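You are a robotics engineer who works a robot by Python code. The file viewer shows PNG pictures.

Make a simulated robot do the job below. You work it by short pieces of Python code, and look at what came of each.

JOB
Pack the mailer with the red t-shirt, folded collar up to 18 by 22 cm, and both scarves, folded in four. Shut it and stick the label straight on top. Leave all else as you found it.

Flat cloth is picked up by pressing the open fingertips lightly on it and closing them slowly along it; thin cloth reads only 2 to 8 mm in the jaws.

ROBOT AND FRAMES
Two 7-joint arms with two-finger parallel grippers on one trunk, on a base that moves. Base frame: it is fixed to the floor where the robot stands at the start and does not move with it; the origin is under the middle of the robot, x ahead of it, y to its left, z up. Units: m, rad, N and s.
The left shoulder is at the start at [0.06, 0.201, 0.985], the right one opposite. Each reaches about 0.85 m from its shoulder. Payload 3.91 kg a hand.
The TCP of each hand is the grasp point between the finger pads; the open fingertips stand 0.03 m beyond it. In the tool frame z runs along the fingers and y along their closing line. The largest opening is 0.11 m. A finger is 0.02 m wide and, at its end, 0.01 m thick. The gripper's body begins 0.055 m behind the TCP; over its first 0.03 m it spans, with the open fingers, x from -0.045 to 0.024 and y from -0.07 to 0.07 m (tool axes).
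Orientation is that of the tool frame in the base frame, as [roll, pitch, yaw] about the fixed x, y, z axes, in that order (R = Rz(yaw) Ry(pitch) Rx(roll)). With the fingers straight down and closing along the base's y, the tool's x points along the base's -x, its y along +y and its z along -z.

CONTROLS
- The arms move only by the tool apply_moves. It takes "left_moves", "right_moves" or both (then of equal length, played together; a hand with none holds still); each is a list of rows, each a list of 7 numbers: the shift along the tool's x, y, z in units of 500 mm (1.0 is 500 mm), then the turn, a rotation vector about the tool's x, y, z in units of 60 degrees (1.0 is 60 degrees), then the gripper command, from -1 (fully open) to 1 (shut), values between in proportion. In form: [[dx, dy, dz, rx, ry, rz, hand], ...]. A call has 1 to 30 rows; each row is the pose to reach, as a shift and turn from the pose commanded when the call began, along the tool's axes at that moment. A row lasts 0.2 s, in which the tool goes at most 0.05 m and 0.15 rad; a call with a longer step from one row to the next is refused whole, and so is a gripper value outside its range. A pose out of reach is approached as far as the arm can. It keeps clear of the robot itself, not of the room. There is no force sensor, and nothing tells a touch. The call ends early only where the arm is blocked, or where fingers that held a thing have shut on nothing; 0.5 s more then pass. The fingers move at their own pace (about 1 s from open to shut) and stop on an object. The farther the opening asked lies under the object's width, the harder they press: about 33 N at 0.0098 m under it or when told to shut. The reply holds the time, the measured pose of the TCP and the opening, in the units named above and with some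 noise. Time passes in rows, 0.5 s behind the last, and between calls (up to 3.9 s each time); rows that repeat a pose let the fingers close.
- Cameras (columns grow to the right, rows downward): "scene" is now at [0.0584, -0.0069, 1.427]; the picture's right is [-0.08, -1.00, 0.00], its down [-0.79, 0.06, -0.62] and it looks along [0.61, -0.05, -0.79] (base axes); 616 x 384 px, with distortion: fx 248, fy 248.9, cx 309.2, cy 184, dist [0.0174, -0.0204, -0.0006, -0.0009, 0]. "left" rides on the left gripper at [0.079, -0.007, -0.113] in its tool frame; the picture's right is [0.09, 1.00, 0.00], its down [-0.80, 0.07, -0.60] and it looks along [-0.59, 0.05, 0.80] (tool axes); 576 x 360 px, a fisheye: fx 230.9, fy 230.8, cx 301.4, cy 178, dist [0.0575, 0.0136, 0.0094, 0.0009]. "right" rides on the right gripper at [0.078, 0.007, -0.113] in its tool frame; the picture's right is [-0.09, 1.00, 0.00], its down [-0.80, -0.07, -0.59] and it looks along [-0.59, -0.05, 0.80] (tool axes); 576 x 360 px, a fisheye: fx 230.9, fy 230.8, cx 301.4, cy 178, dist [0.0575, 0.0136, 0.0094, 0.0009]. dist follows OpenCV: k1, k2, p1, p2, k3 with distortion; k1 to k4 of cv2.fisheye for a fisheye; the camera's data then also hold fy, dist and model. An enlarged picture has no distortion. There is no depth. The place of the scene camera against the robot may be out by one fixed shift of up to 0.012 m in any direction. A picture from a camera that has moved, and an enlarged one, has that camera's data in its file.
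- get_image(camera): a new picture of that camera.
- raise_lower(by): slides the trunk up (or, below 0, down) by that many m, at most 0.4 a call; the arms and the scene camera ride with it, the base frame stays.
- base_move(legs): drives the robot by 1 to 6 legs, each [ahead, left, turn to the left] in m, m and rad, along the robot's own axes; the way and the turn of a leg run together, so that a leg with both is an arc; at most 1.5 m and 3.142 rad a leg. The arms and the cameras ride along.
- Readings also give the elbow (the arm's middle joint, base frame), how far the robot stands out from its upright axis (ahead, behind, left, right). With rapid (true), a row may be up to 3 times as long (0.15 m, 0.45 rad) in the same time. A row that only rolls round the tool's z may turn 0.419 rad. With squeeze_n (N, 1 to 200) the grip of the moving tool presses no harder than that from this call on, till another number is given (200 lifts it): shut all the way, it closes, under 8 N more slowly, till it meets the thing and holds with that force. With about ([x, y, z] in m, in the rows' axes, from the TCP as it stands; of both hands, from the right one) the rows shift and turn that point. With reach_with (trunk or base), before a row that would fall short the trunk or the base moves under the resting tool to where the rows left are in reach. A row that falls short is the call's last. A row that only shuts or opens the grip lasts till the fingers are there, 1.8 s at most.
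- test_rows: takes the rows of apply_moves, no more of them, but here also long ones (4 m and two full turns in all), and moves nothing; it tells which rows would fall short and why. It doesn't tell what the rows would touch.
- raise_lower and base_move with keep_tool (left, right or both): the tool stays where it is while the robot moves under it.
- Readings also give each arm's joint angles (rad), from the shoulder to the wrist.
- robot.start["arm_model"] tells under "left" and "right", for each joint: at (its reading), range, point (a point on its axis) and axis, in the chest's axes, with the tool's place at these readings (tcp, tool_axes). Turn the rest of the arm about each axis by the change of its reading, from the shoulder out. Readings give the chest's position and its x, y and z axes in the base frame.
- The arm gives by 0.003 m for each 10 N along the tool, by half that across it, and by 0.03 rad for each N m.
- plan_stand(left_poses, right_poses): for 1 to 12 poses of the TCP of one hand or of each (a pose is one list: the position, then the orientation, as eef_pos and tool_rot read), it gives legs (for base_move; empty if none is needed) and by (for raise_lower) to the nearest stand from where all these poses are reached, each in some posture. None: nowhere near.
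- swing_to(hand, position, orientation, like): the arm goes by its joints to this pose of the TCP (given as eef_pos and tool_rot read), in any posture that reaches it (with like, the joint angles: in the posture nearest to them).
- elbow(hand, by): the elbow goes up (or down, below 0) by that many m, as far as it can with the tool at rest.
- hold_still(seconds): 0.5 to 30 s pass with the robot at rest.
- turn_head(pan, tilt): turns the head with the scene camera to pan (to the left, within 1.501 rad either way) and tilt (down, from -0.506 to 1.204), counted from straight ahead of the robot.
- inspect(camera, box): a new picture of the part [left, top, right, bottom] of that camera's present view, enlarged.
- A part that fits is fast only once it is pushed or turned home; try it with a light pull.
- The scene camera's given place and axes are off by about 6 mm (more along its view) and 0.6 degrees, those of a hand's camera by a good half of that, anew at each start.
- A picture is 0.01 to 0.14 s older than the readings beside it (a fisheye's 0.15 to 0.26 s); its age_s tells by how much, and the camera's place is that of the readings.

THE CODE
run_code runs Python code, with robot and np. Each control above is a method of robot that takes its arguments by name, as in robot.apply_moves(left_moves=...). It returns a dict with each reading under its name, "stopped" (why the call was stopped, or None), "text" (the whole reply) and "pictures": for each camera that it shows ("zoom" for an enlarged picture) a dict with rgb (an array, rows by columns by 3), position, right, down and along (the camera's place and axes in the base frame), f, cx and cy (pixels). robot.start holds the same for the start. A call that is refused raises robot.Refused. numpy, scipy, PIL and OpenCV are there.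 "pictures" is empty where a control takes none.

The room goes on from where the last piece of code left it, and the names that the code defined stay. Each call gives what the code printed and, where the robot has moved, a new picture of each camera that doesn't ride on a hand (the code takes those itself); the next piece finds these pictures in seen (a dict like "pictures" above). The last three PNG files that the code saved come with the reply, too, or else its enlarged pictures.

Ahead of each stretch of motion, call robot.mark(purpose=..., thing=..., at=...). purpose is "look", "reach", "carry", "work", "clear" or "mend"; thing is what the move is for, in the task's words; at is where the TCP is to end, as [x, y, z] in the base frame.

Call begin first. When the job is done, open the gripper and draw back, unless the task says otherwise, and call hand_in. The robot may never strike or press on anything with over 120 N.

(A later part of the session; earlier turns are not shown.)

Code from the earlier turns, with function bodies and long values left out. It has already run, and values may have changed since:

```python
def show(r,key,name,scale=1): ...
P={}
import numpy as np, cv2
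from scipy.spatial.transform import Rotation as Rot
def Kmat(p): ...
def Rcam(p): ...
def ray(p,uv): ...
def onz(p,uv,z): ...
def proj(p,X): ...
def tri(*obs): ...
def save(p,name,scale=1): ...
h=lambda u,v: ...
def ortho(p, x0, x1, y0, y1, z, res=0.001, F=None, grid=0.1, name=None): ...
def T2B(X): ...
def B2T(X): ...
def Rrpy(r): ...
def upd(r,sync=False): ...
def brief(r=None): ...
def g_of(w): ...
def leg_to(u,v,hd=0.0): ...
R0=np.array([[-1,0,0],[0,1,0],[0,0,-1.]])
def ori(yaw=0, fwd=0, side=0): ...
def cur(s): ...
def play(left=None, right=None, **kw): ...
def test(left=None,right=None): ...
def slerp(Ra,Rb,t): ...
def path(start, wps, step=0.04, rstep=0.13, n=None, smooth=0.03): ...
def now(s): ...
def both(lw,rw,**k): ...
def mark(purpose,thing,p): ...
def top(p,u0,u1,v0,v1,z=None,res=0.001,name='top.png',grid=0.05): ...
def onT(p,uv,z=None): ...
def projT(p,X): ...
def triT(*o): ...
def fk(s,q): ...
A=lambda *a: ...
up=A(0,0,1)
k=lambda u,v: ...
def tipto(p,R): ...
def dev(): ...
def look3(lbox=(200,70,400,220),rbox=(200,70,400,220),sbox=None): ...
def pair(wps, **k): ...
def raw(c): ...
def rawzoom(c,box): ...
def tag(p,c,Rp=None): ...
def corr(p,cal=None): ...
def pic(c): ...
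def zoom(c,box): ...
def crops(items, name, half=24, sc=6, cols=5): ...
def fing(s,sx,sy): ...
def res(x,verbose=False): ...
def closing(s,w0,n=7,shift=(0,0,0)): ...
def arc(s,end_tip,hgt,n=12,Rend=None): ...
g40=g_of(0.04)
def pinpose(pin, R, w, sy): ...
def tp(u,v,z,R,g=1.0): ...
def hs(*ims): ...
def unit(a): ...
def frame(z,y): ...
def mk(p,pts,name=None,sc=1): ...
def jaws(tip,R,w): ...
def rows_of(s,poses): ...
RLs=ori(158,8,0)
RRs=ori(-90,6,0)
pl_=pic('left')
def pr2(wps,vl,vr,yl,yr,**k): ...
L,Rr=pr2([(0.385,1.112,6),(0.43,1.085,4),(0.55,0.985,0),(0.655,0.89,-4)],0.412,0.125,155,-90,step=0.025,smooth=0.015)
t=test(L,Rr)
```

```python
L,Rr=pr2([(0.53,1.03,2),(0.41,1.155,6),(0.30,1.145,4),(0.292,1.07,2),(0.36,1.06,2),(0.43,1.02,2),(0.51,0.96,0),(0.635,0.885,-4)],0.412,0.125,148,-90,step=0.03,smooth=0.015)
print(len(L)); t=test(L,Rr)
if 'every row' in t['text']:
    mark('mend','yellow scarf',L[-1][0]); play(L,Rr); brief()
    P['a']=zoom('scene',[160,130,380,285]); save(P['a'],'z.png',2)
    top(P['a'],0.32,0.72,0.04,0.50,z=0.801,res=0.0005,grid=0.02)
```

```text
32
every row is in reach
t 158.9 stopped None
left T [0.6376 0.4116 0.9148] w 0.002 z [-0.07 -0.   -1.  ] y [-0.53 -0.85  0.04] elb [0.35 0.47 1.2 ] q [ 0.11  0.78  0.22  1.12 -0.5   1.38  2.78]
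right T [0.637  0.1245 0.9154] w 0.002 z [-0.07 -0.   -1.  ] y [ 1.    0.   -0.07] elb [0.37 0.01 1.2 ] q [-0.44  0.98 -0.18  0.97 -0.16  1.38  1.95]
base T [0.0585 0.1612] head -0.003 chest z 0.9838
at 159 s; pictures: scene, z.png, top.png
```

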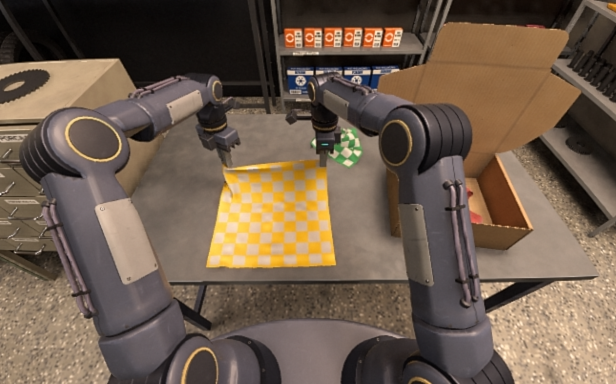

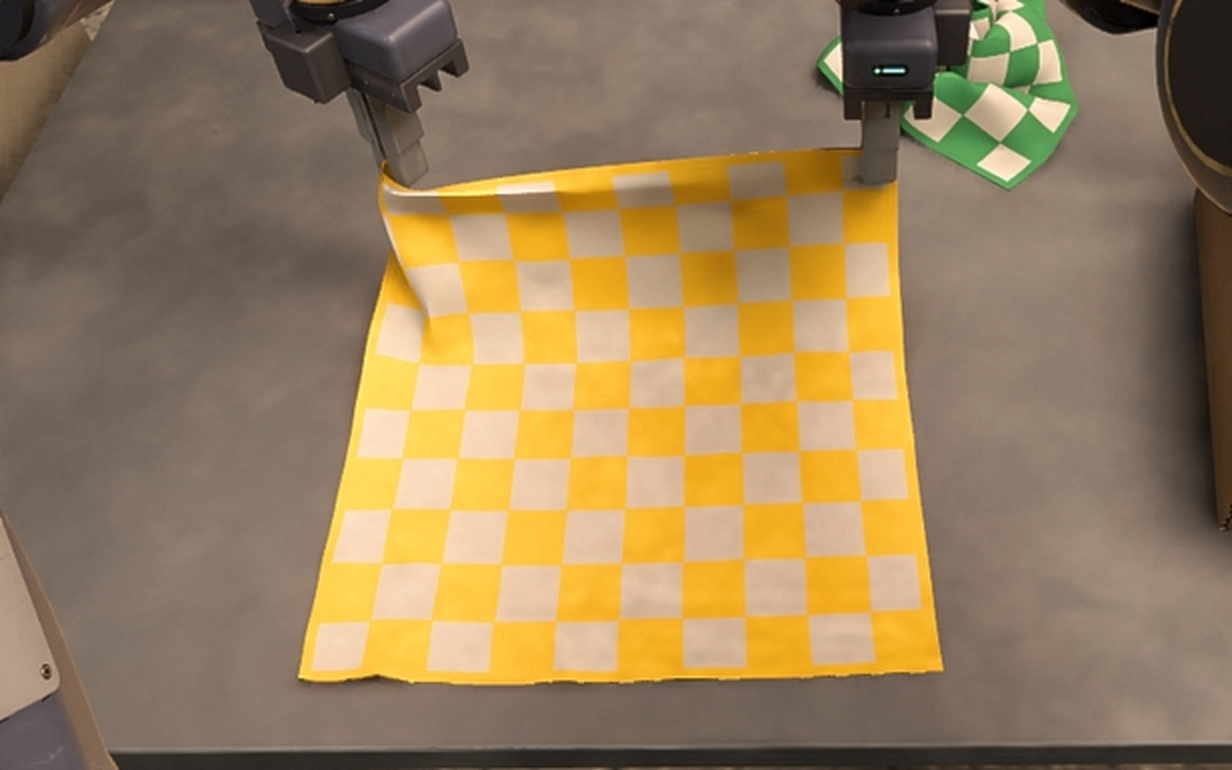

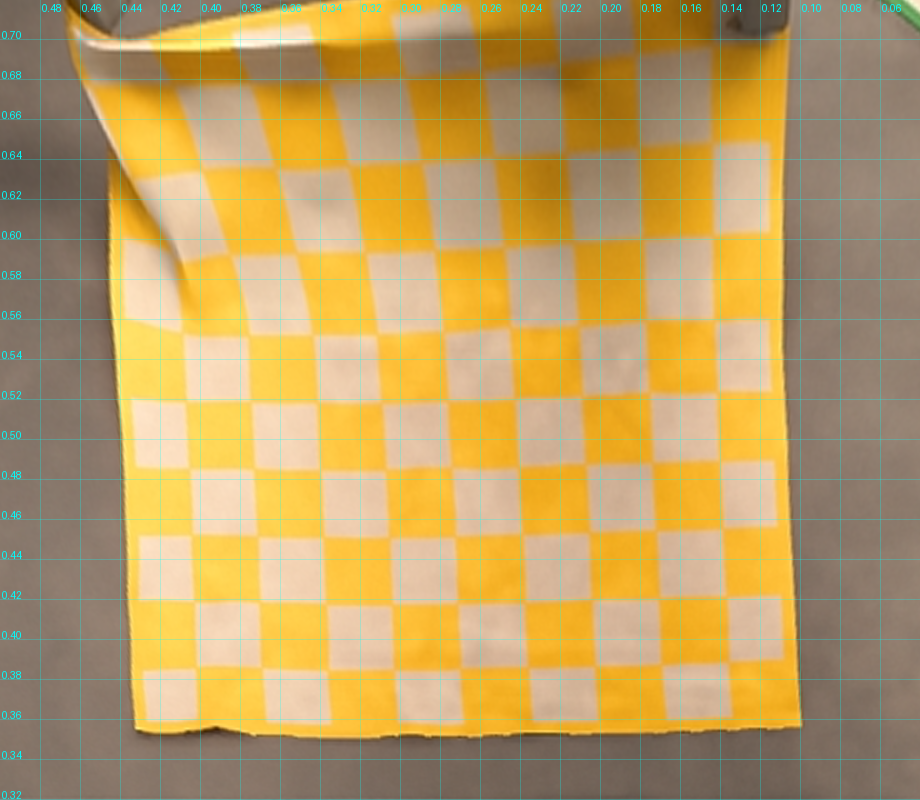

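```python
lw=[];rw=[]
for u,z,f,s in[(0.585,0.912,-1,0.2),(0.52,0.917,3,0.45),(0.46,0.898,7,0.7),(0.41,0.86,10,0.9),(0.385,0.818,12,1.0)]:
    lw.append(tp(u-0.007*s,0.412-0.010*s,z,ori(148,f,0))); rw.append(tp(u,0.125-0.010*s,z,ori(-90,f*1.6,0)))
L,Rr=both(lw,rw,step=0.025,smooth=0.015)
t=test(L,Rr)
if 'every row' in t['text']:
    mark('work','yellow scarf',L[-1][0]); play(L,Rr); brief()
    P['a']=zoom('scene',[160,150,380,300]); save(P['a'],'z.png',2)
    pl_=pic('left'); pr_=pic('right'); save(np.vstack([pl_['rgb'],pr_['rgb']]),'lr.png',1.5)
    save(hs(top(pl_,0.32,0.60,0.26,0.50,z=0.802,res=0.0005,grid=0.02,name=None),top(pr_,0.32,0.60,0.06,0.26,z=0.802,res=0.0005,grid=0.02,name=None)),'top.png')
```

```text
every row is in reach
t 162.3 stopped None
left T [0.3719 0.4013 0.8475] w 0.002 z [ 0.21 -0.01 -0.98] y [-0.52 -0.85 -0.1 ] elb [0.16 0.45 1.31] q [-0.6   0.17 -0.71  2.44 -0.58  0.39  2.98]
right T [0.375  0.1146 0.8462] w 0.002 z [ 0.33  0.01 -0.94] y [0.94 0.   0.33] elb [0.18 0.02 1.31] q [-1.19  0.56 -0.56  2.35 -0.66  0.31  2.84]
base T [0.0584 0.1612] head -0.003 chest z 0.9841
at 162 s; pictures: scene, z.png, lr.png, top.png
```

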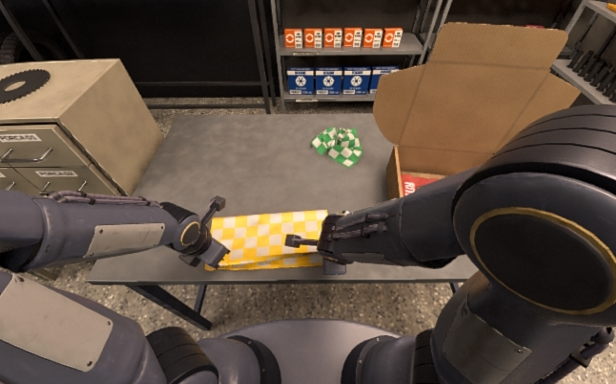

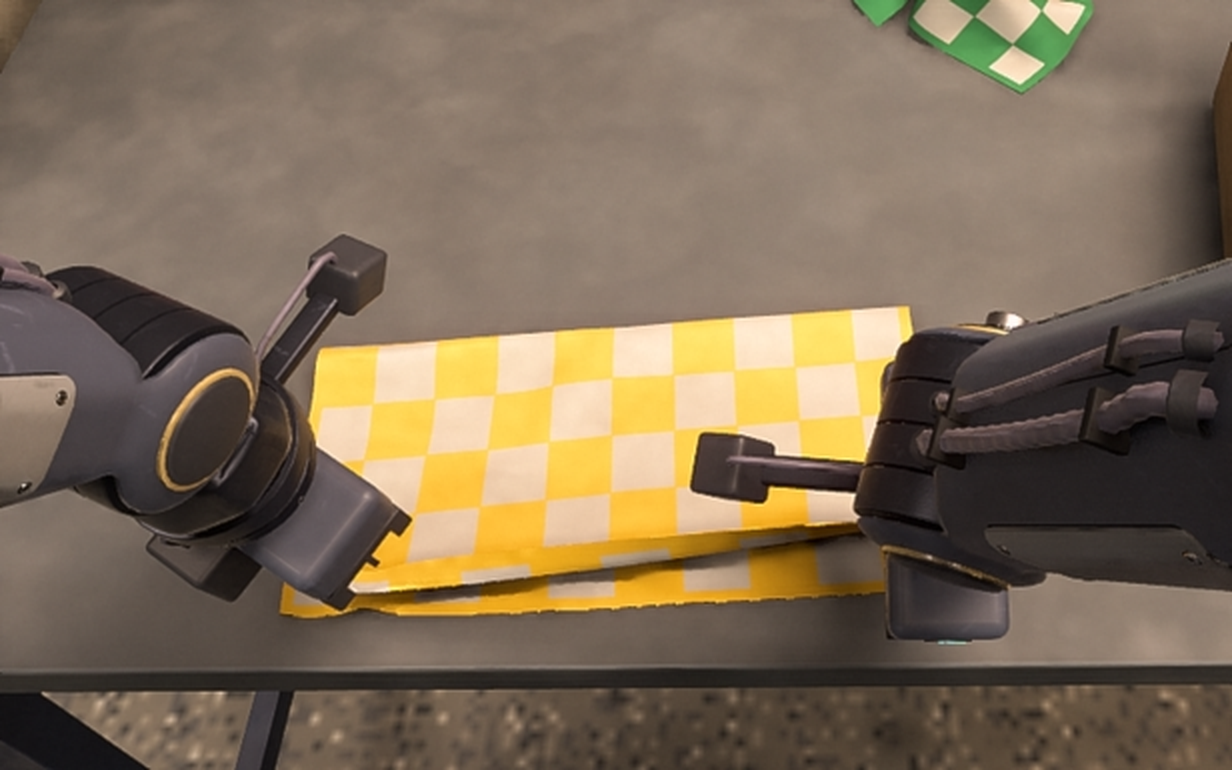

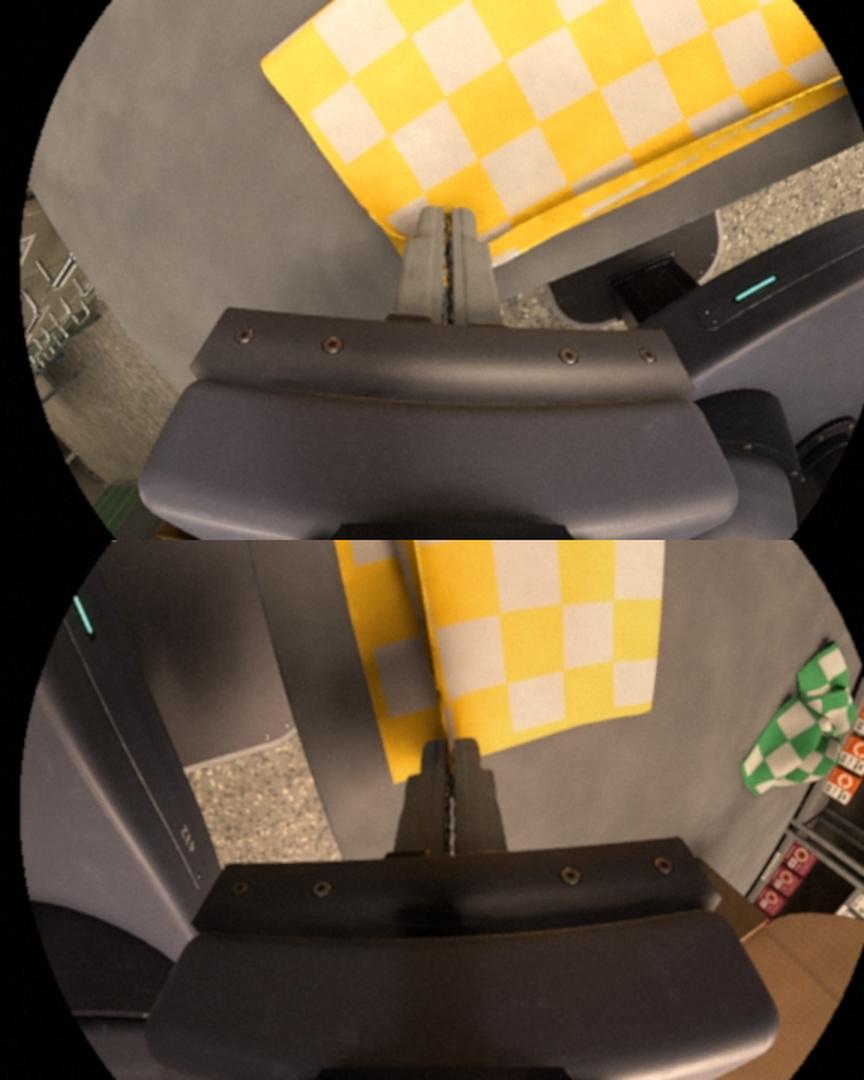

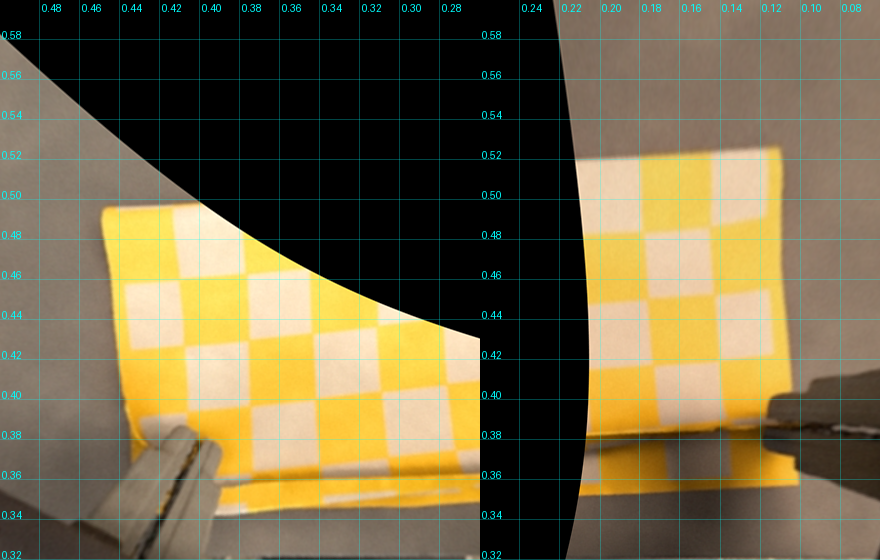

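```python
lw=[tp(0.43,0.404,0.87,ori(148,8,0)),tp(0.49,0.406,0.905,ori(148,4,0)),tp(0.445,0.405,0.872,ori(148,8,0)),tp(0.402,0.403,0.814,ori(148,14,0))]
rw=[tp(0.415,0.116,0.85,ori(-90,16,0)),tp(0.45,0.118,0.875,ori(-90,12,0)),tp(0.42,0.117,0.853,ori(-90,16,0)),tp(0.383,0.116,0.812,ori(-90,22,0))]
L,Rr=both(lw,rw,step=0.022,smooth=0.008)
t=test(L,Rr)
if 'every row' in t['text']:
    mark('mend','yellow scarf',L[-1][0]); play(L,Rr); dev()
    P['a']=zoom('scene',[160,150,380,300]); save(P['a'],'z.png',2)
    pl_=pic('left'); pr_=pic('right')
    save(hs(top(pl_,0.32,0.60,0.26,0.50,z=0.803,res=0.0005,grid=0.02,name=None),top(P['a'],0.32,0.60,0.06,0.50,z=0.803,res=0.0005,grid=0.02,name=None)),'top.png')
```

```text
every row is in reach
left meas-cmd mm [ 0.6 -0.3 -0. ] tip z 0.814 w 0.002
right meas-cmd mm [-0.3 -0.4 -0.6] tip z 0.8114 w 0.002
at 166 s; pictures: scene, z.png, top.png
```

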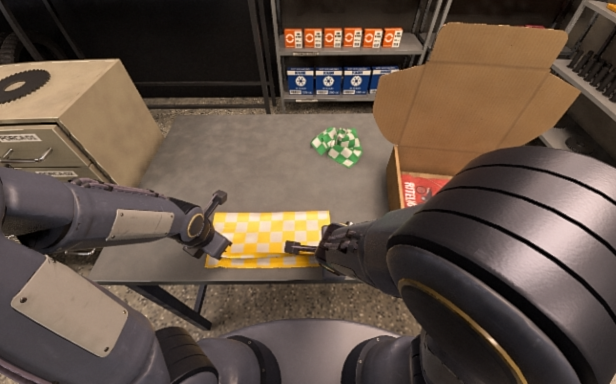

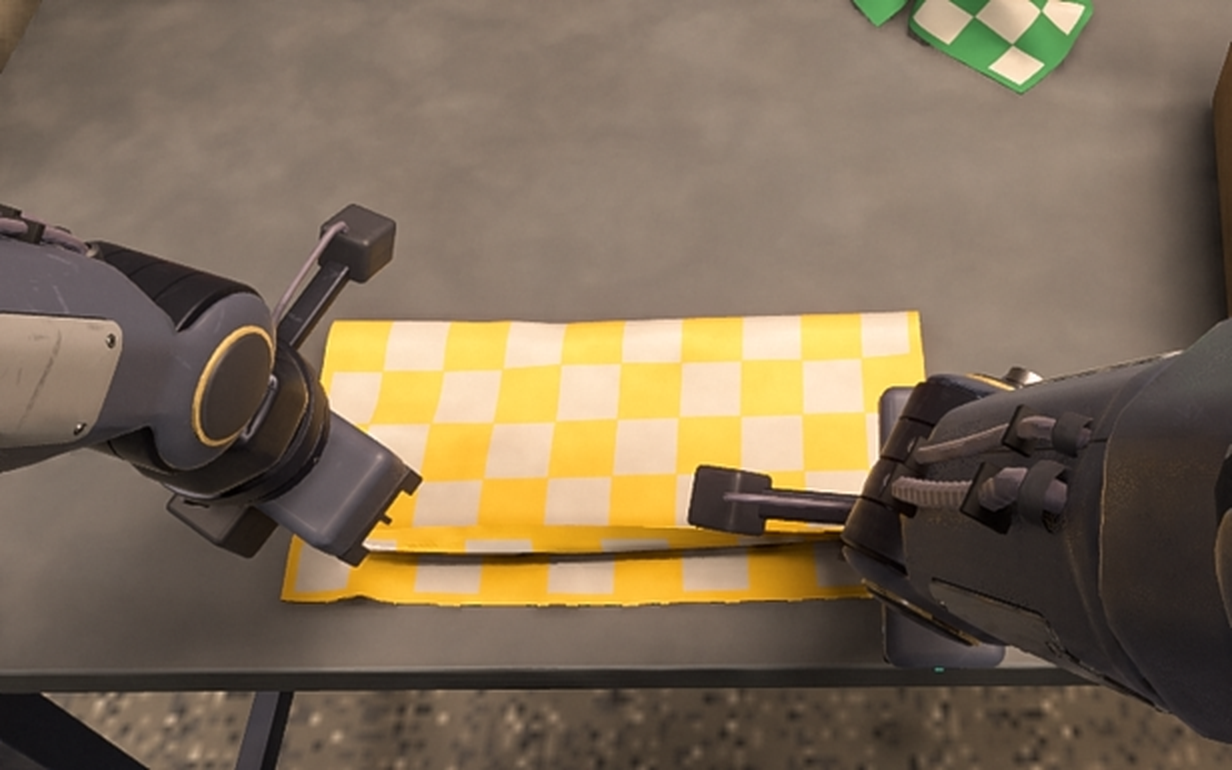

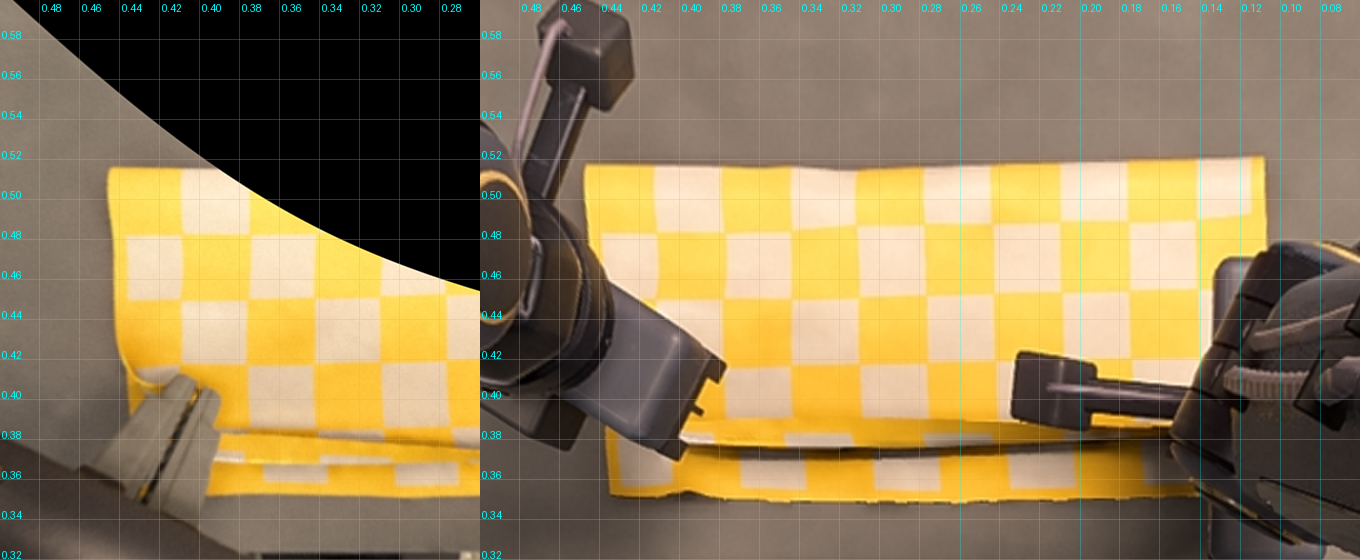

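```python
g24=g_of(0.024)
L=[tp(u,v,z,ori(148,f,0),g24) for u,v,z,f in[(0.401,0.403,0.813,13),(0.398,0.404,0.812,10),(0.393,0.406,0.812,7),(0.383,0.412,0.812,3),(0.372,0.420,0.814,0),(0.364,0.426,0.824,-3),(0.362,0.428,0.845,-3)]]
Rr=[tp(u,0.116,z,ori(-90,f,0),g24) for u,z,f in[(0.382,0.812,20),(0.379,0.812,17),(0.375,0.812,13),(0.368,0.812,9),(0.360,0.814,5),(0.354,0.824,2),(0.352,0.845,2)]]
l2_=path(L[-1],[tp(0.37,0.43,0.90,ori(125,0,0),g40),tp(0.39,0.44,0.96,ori(70,0,0),g40)],n=14)
r2_=path(Rr[-1],[tp(0.37,0.11,0.90,ori(-65,0,0),g40),tp(0.43,0.10,0.96,ori(10,0,0),g40)],n=14)
L+=l2_; Rr+=r2_
t=test(L,Rr)
if 'every row' in t['text']:
    mark('clear','yellow scarf',L[-1][0]); play(L,Rr); brief()
    P['a']=zoom('scene',[185,185,355,285]); save(P['a'],'z.png',2)
    pl_=pic('left'); pr_=pic('right')
    save(hs(top(pl_,0.32,0.56,0.30,0.48,z=0.803,res=0.0005,grid=0.02,name=None),top(P['a'],0.32,0.56,0.06,0.48,z=0.803,res=0.0005,grid=0.02,name=None)),'top.png')
```

```text
every row is in reach
t 170.7 stopped None
left T [0.3905 0.4399 0.9908] w 0.0389 z [-0.  0. -1.] y [-0.94  0.34  0.  ] elb [0.1  0.49 1.3 ] q [-0.67 -0.06 -0.63  1.99 -0.41  1.25  1.4 ]
right T [0.4302 0.0999 0.989 ] w 0.0409 z [-0.  0. -1.] y [-0.17  0.98  0.  ] elb [ 0.2  -0.09  1.31] q [-0.64  0.34 -0.09  1.81 -0.28  1.2   0.51]
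base T [0.0584 0.1612] head -0.003 chest z 0.9842
at 171 s; pictures: scene, z.png, top.png
```

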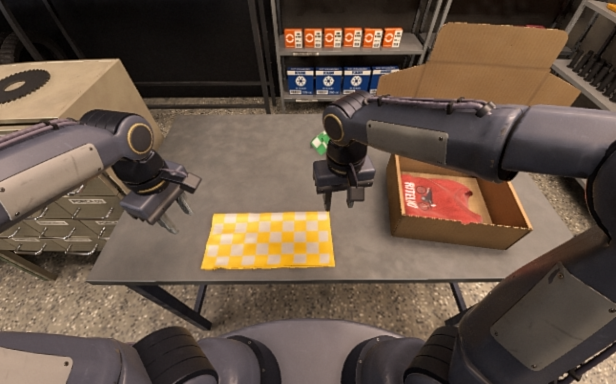

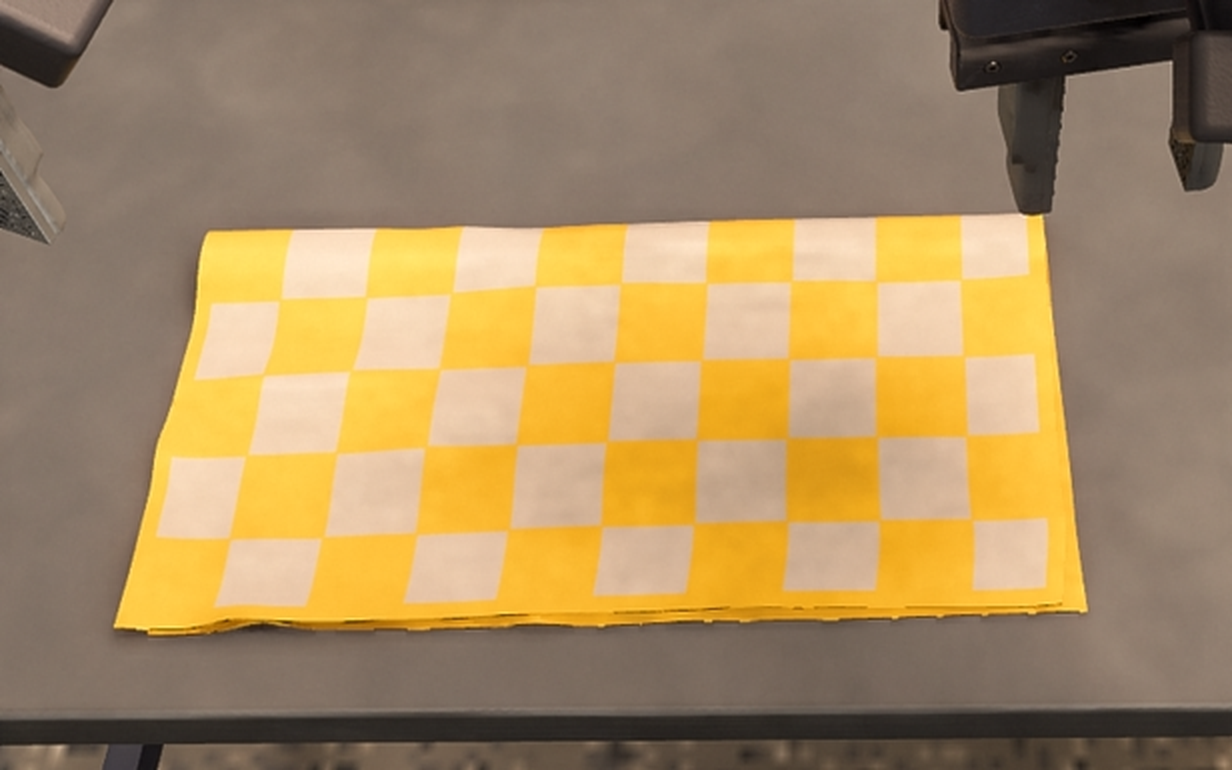

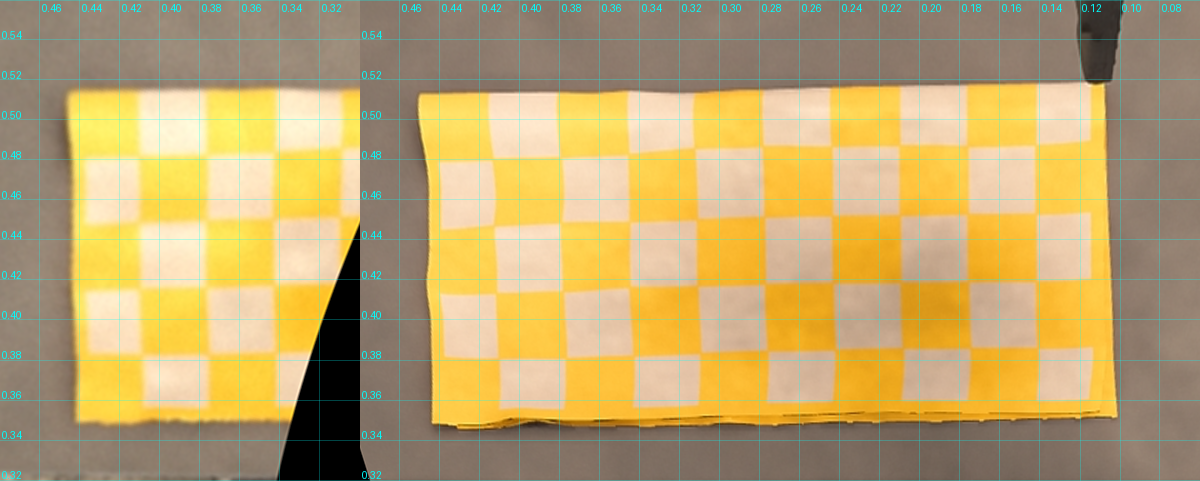

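```python
RLm=ori(0,5,0); RRm=ori(180,-5,0)
nl=A(0.367,0.274,0.7985); fr=A(0.499,0.278,0.7985)
L,Rr=both([tp(0.37,0.40,0.92,ori(10,4,0),g40),tp(0.364,0.30,0.865,RLm,g40),tp(*(nl+0.03*up),RLm,g40)],
          [tp(0.48,0.14,0.94,ori(95,0,0),g40),tp(0.505,0.21,0.89,ori(170,-5,0),g40),tp(0.502,0.265,0.85,RRm,g40),tp(*(fr+0.03*up),RRm,g40)],step=0.03,rstep=0.14)
for zz in(0.012,0.003,0.0): L.append(tp(*(nl+zz*up),RLm,g40)); Rr.append(tp(*(fr+zz*up),RRm,g40))
print(len(L)); t=test(L,Rr)
def pairpose(c,ang,z,sep=0.132,lean=5,tilt=(0,0),g=1.0):
    # two pinches about centre c; ang=0: left hand near, right hand far; ang=-90: left hand on the left
    Rz=Rot.from_euler('z',ang,degrees=True).as_matrix(); T=ori(0,tilt[0],tilt[1])@R0.T
    d=Rz@A(sep/2,0,0); c=A(c[0],c[1],z)
    Rl=T@Rz@ori(0,lean,0); Rr_=T@Rz@ori(180,-lean,0)
    return (tipto(c-d,Rl),Rl,g),(tipto(c+d,Rr_),Rr_,g)
ww=[pairpose((0.44,0.276),0,0.90),pairpose((0.46,0.25),-30,1.0),pairpose((0.47,0.2),-60,1.04),pairpose((0.47,0.17),-95,1.06)]
t2=test(L[::3]+[L[-1]]+[w[0] for w in ww],Rr[::3]+[Rr[-1]]+[w[1] for w in ww])
```

```text
27
every row is in reach
every row is in reach
at 171 s; pictures: scene
```

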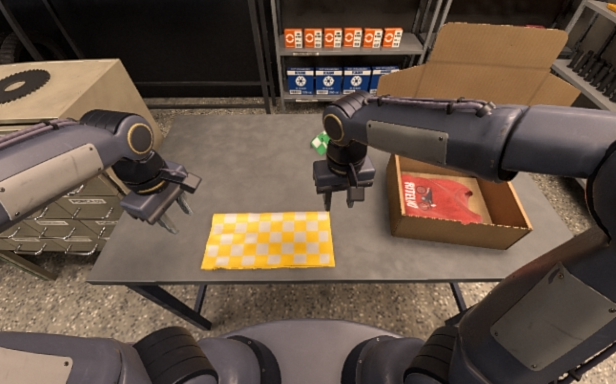

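```python
mark('reach','yellow scarf',L[-1][0]); play(L[:-3],Rr[:-3]); brief(); dev()
save(np.vstack([pic('left')['rgb'],pic('right')['rgb']]),'lr.png',1.5)
save(zoom('scene',[185,130,355,290]),'z.png',2)
```

```text
t 176.1 stopped None
left T [0.3643 0.2733 0.8583] w 0.0389 z [ 0.09  0.   -1.  ] y [-0.  1.  0.] elb [0.19 0.38 1.31] q [-0.91  0.38 -0.51  2.33 -0.33  0.57  0.7 ]
right T [0.5014 0.2779 0.8579] w 0.0409 z [-0.08 -0.   -1.  ] y [ 0. -1.  0.] elb [0.39 0.02 1.18] q [-0.42  1.07  0.46  1.3  -0.65  1.23 -2.07]
base T [0.0584 0.1612] head -0.003 chest z 0.9841
left meas-cmd mm [-0.1 -0.7 -0.1] tip z 0.8284 w 0.0389
right meas-cmd mm [-0.2 -0.1 -0.5] tip z 0.828 w 0.0409
at 176 s; pictures: scene, lr.png, z.png
```

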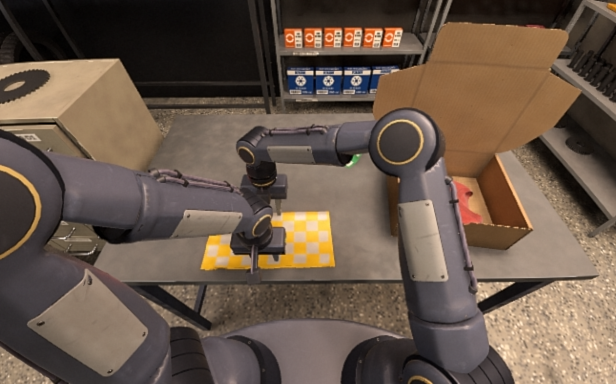

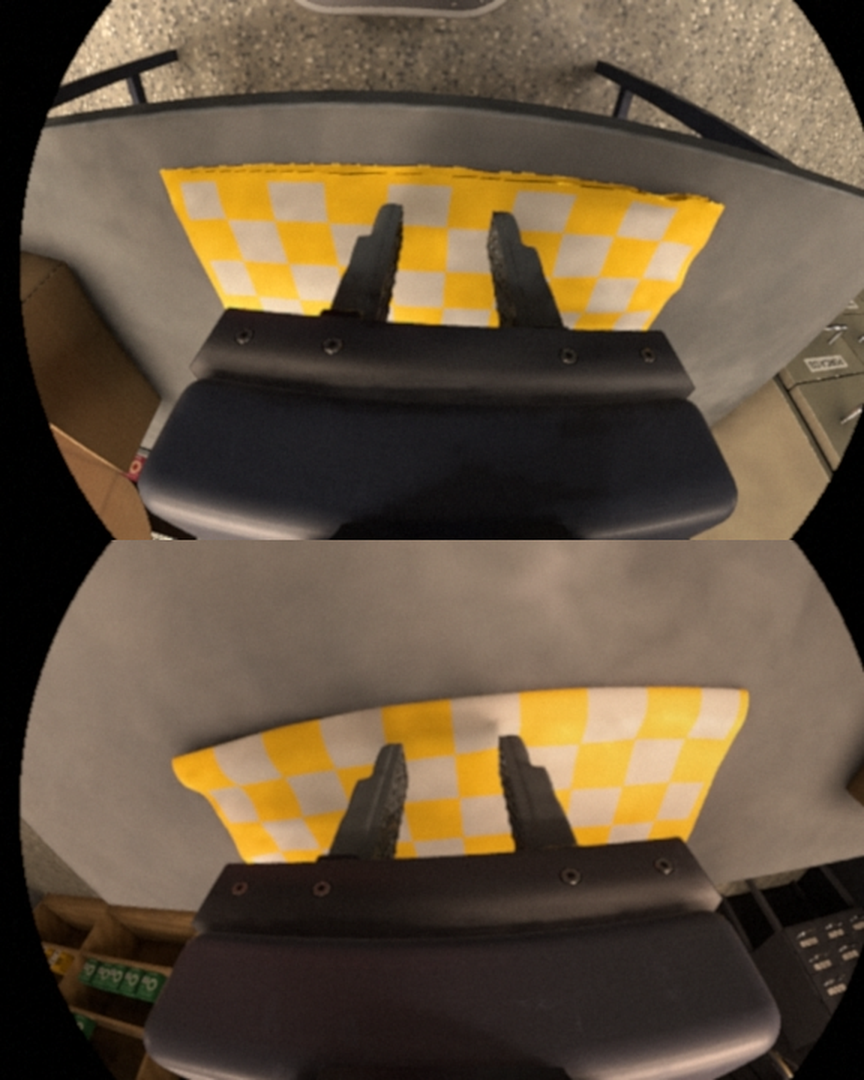

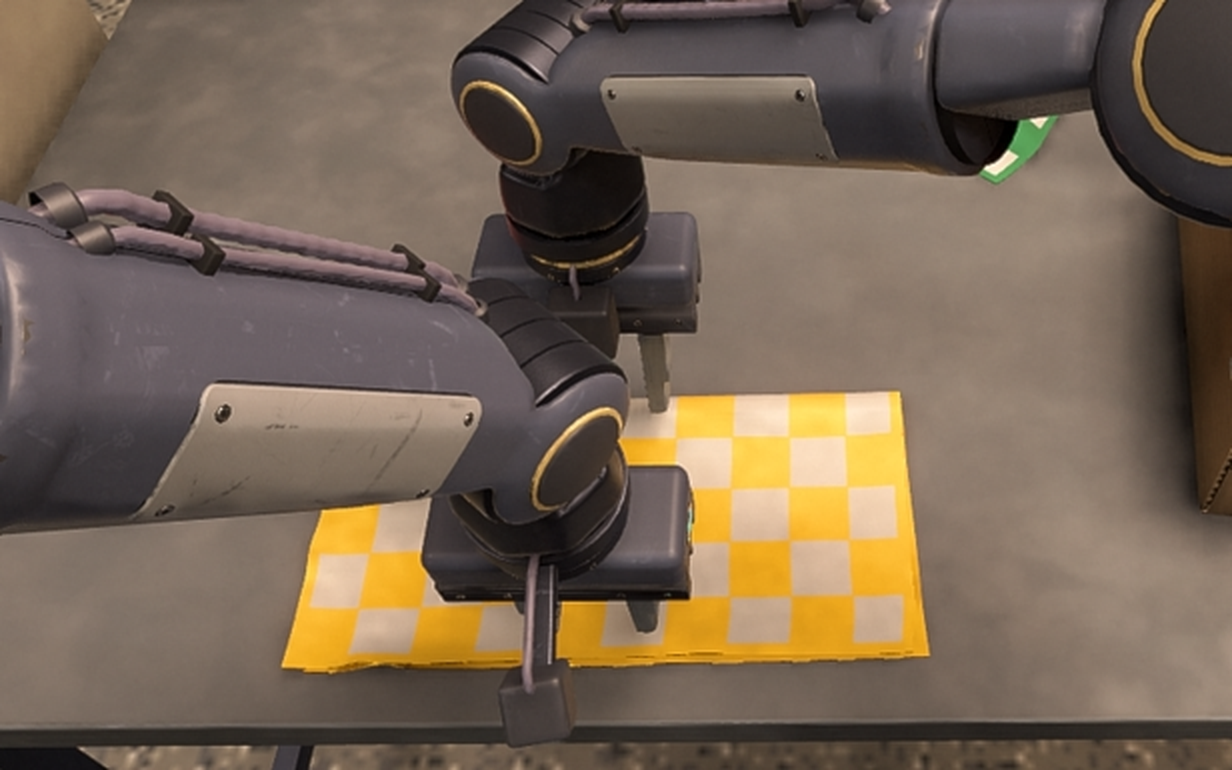

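```python
nl[2]=fr[2]=0.7995
L=[tp(*(nl+zz*up),RLm,g40) for zz in(0.012,0.003,0.0,0.0)]; Rr=[tp(*(fr+zz*up),RRm,g40) for zz in(0.012,0.003,0.0,0.0)]
for w in list(np.linspace(0.04,0,9)[1:])+[0,0]: L.append(tp(*nl,RLm,g_of(w))); Rr.append(tp(*fr,RRm,g_of(w)))
play(L,Rr); dev()
look3(lbox=(170,70,430,220),rbox=(170,70,430,220),sbox=[185,170,355,290])
```

```text
left meas-cmd mm [-0.1 -0.9  3.6] tip z 0.8031 w 0.0062
right meas-cmd mm [ 0.3 -0.6  3. ] tip z 0.8025 w 0.0028
at 191 s; pictures: scene, lr.png, z.png
```

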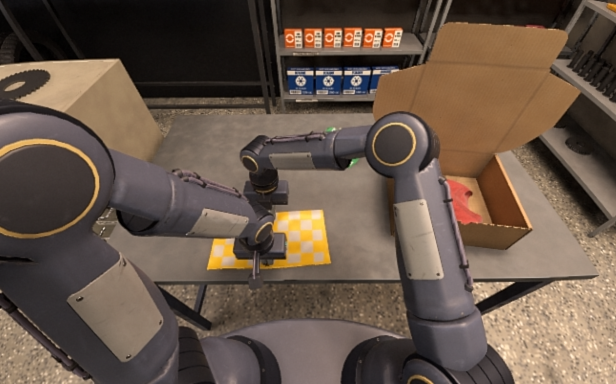

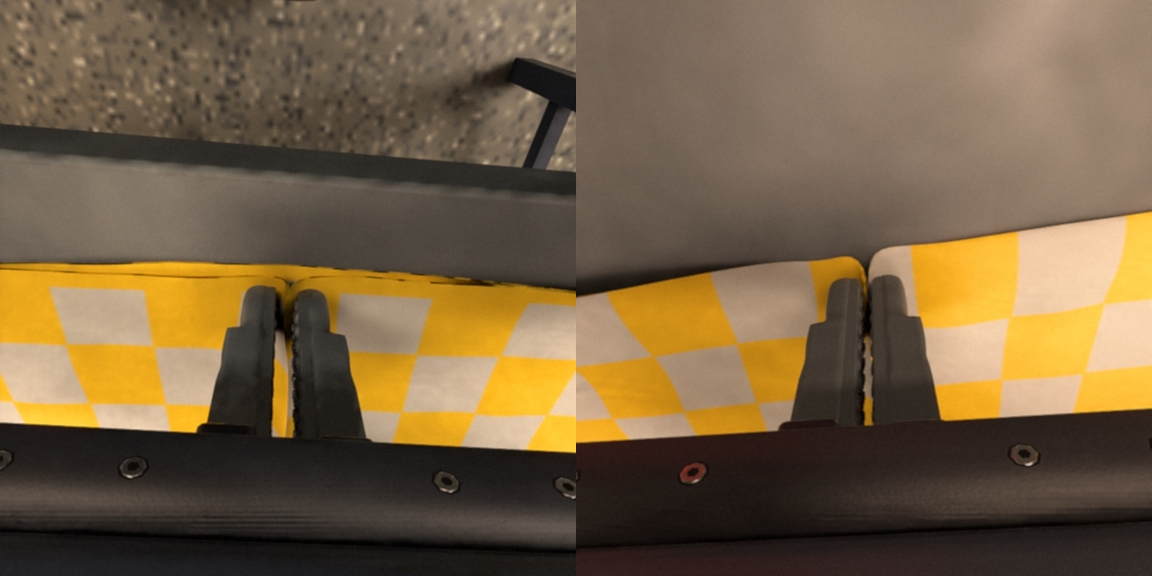

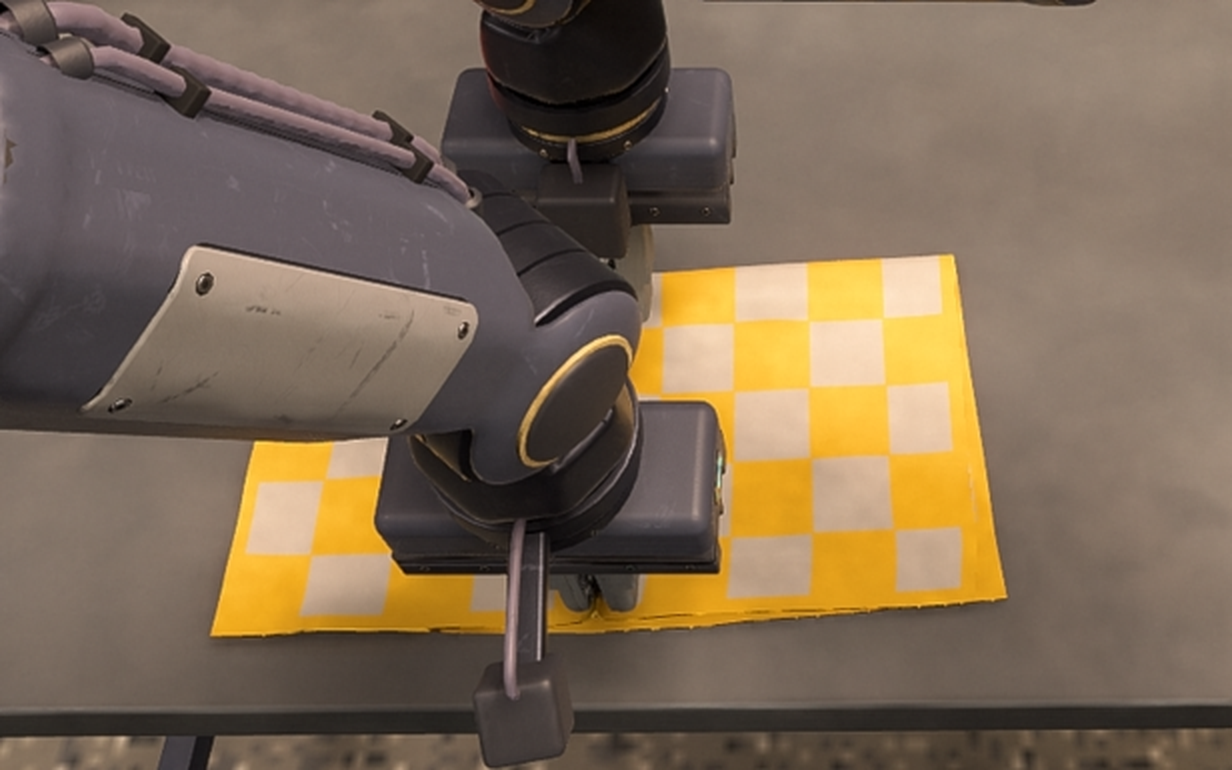

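```python
def pairpath(wps,n_per=None,step=0.03,rstep=0.12,g=1.0,sep=0.133):
    # wps: (cu,cv,z,ang,tilt_fwd); interpolated in these numbers so that the hands keep their distance
    W=np.array(wps,float); d=np.maximum(np.linalg.norm(np.diff(W[:,:3],axis=0),axis=1)/step,np.radians(np.abs(np.diff(W[:,3:],axis=0)).max(1))/rstep)
    S=np.r_[0,np.cumsum(np.maximum(d,1e-3))]; N=int(np.ceil(S[-1])); L=[];Rr=[]
    f=lambda s:np.array([np.interp(s,S,W[:,j]) for j in range(5)])
    for k_ in range(1,N+1):
        s=S[-1]*k_/N; w=min(0.6,s,S[-1]-s); x=np.mean([f(s+w*e) for e in np.linspace(-1,1,5)],0)
        l,r=pp(x,g,sep); L.append(l); Rr.append(r)
    return L,Rr
def pp(x,g=1.0,sep=0.133,lean=5):
    Rz=Rot.from_euler('z',x[3],degrees=True).as_matrix(); T=Rz@Rot.from_euler('x',x[4],degrees=True).as_matrix()
    d=Rz@A(sep/2,0,0); c=A(*x[:3]); Rl=T@ori(0,lean,0); Rr_=T@ori(180,-lean,0)
    return (tipto(c-d,Rl),Rl,g),(tipto(c+d,Rr_),Rr_,g)
L,Rr=pairpath([(0.433,0.276,0.803,1.7,0),(0.435,0.276,0.90,0,0),(0.44,0.27,0.985,-10,0),(0.43,0.20,1.03,-55,0),(0.385,0.11,1.035,-98.5,0)])
print(len(L)); t=test(L,Rr)
if 'every row' in t['text']:
    mark('work','yellow scarf',L[-1][0]); play(L,Rr); brief()
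    save(np.vstack([pic('left')['rgb'],pic('right')['rgb']]),'lr.png',1.5)
    save(zoom('scene',[260,130,430,290]),'z.png',2)
```

```text
19
every row is in reach
STOPPED: stopped in row 4 (left hand): the held thing left the tool; the commanded pose is now the measured one
time_s: 191.8
left_eef_pos: [0.2229, 0.4028, 0.9467]
left_tool_rot: [-3.142, 0.085, -2.759]
left_grip_width: 0.0
left_joint angles: [-0.993, 0.129, -0.483, 2.187, -0.351, 0.965, 0.679]
left_elbow: [-0.054, 0.464, 1.312]
right_eef_pos: [0.3506, 0.4549, 0.9454]
right_tool_rot: [3.14, 0.089, 0.384]
right_grip_width: 0.0028
right_joint angles: [-0.449, 0.963, 0.497, 1.192, -0.578, 1.435, -2.086]
right_elbow: [0.329, 0.156, 1.207]
left joints allow a turn about the tool's z of: [3.665, -3.142]
right joints allow a turn about the tool's z of: [5.585, -1.047]
trunk travel left (down, up): [-0.428, 0.162]
robot x, y, heading: [-0.0124, 0.171, 0.417]
stands out: [0.56, 0.29, 0.35, 0.29]
chest position: [-0.0151, 0.1731, 0.984]
chest axes: [[0.9145, 0.4047, -0.0019], [-0.4047, 0.9145, -0.0006], [0.0015, 0.0013, 1.0]]
head pan, tilt: [0.0, 0.88]
stopped in row 4 (left hand): the held thing left the tool; the commanded pose is now the measured one
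t 191.8 stopped stopped in row 4 (left hand): the held thing left the tool; the commanded pose is now the measured one
left T [0.3678 0.2769 0.9467] w 0.0 z [ 0.08 -0.   -1.  ] y [0.04 1.   0.  ] elb [0.14 0.45 1.31] q [-0.99  0.13 -0.48  2.19 -0.35  0.96  0.68]
right T [0.5056 0.2724 0.9454] w 0.0028 z [-0.09  0.   -1.  ] y [-0.04 -1.    0.  ] elb [0.36 0.01 1.21] q [-0.45  0.96  0.5   1.19 -0.58  1.44 -2.09]
base T [0.0584 0.1612] head -0.003 chest z 0.984
at 193 s; pictures: scene, lr.png, z.png
```

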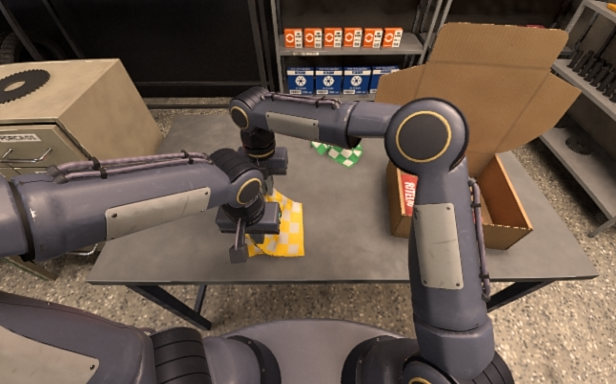

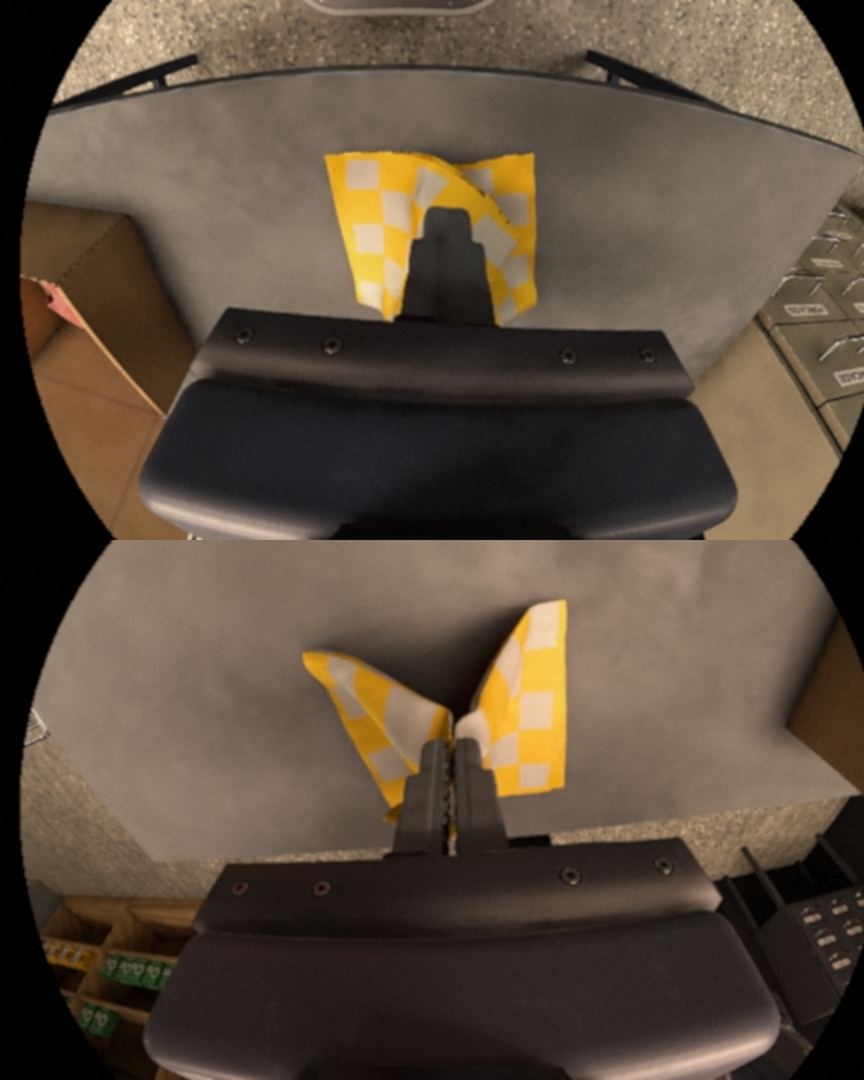

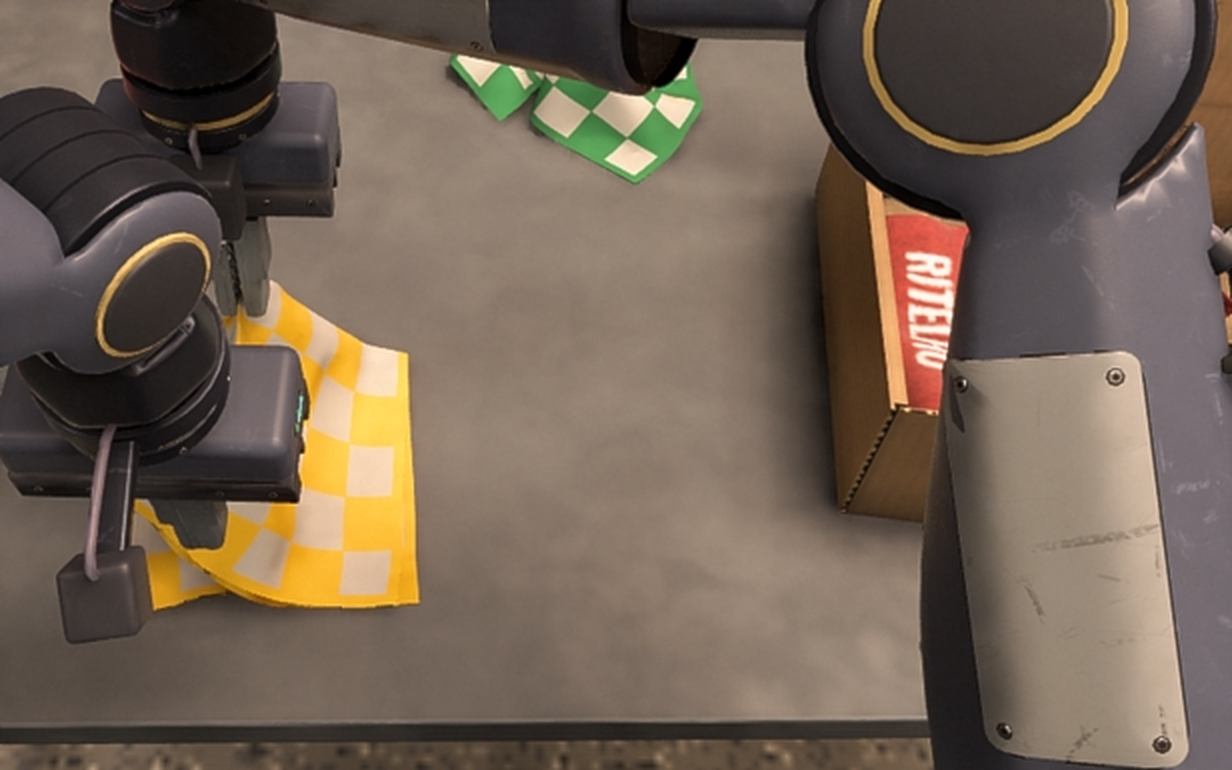

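```python
P['l']=zoom('left',[195,70,385,225]); save(P['l'],'z.png',2)
P['a']=zoom('scene',[225,180,320,270]); save(P['a'],'z2.png',2)
P['r']=zoom('right',[190,25,400,215]); save(P['r'],'z3.png',1.5)
```

```text
at 193 s; pictures: z.png, z2.png, z3.png
```

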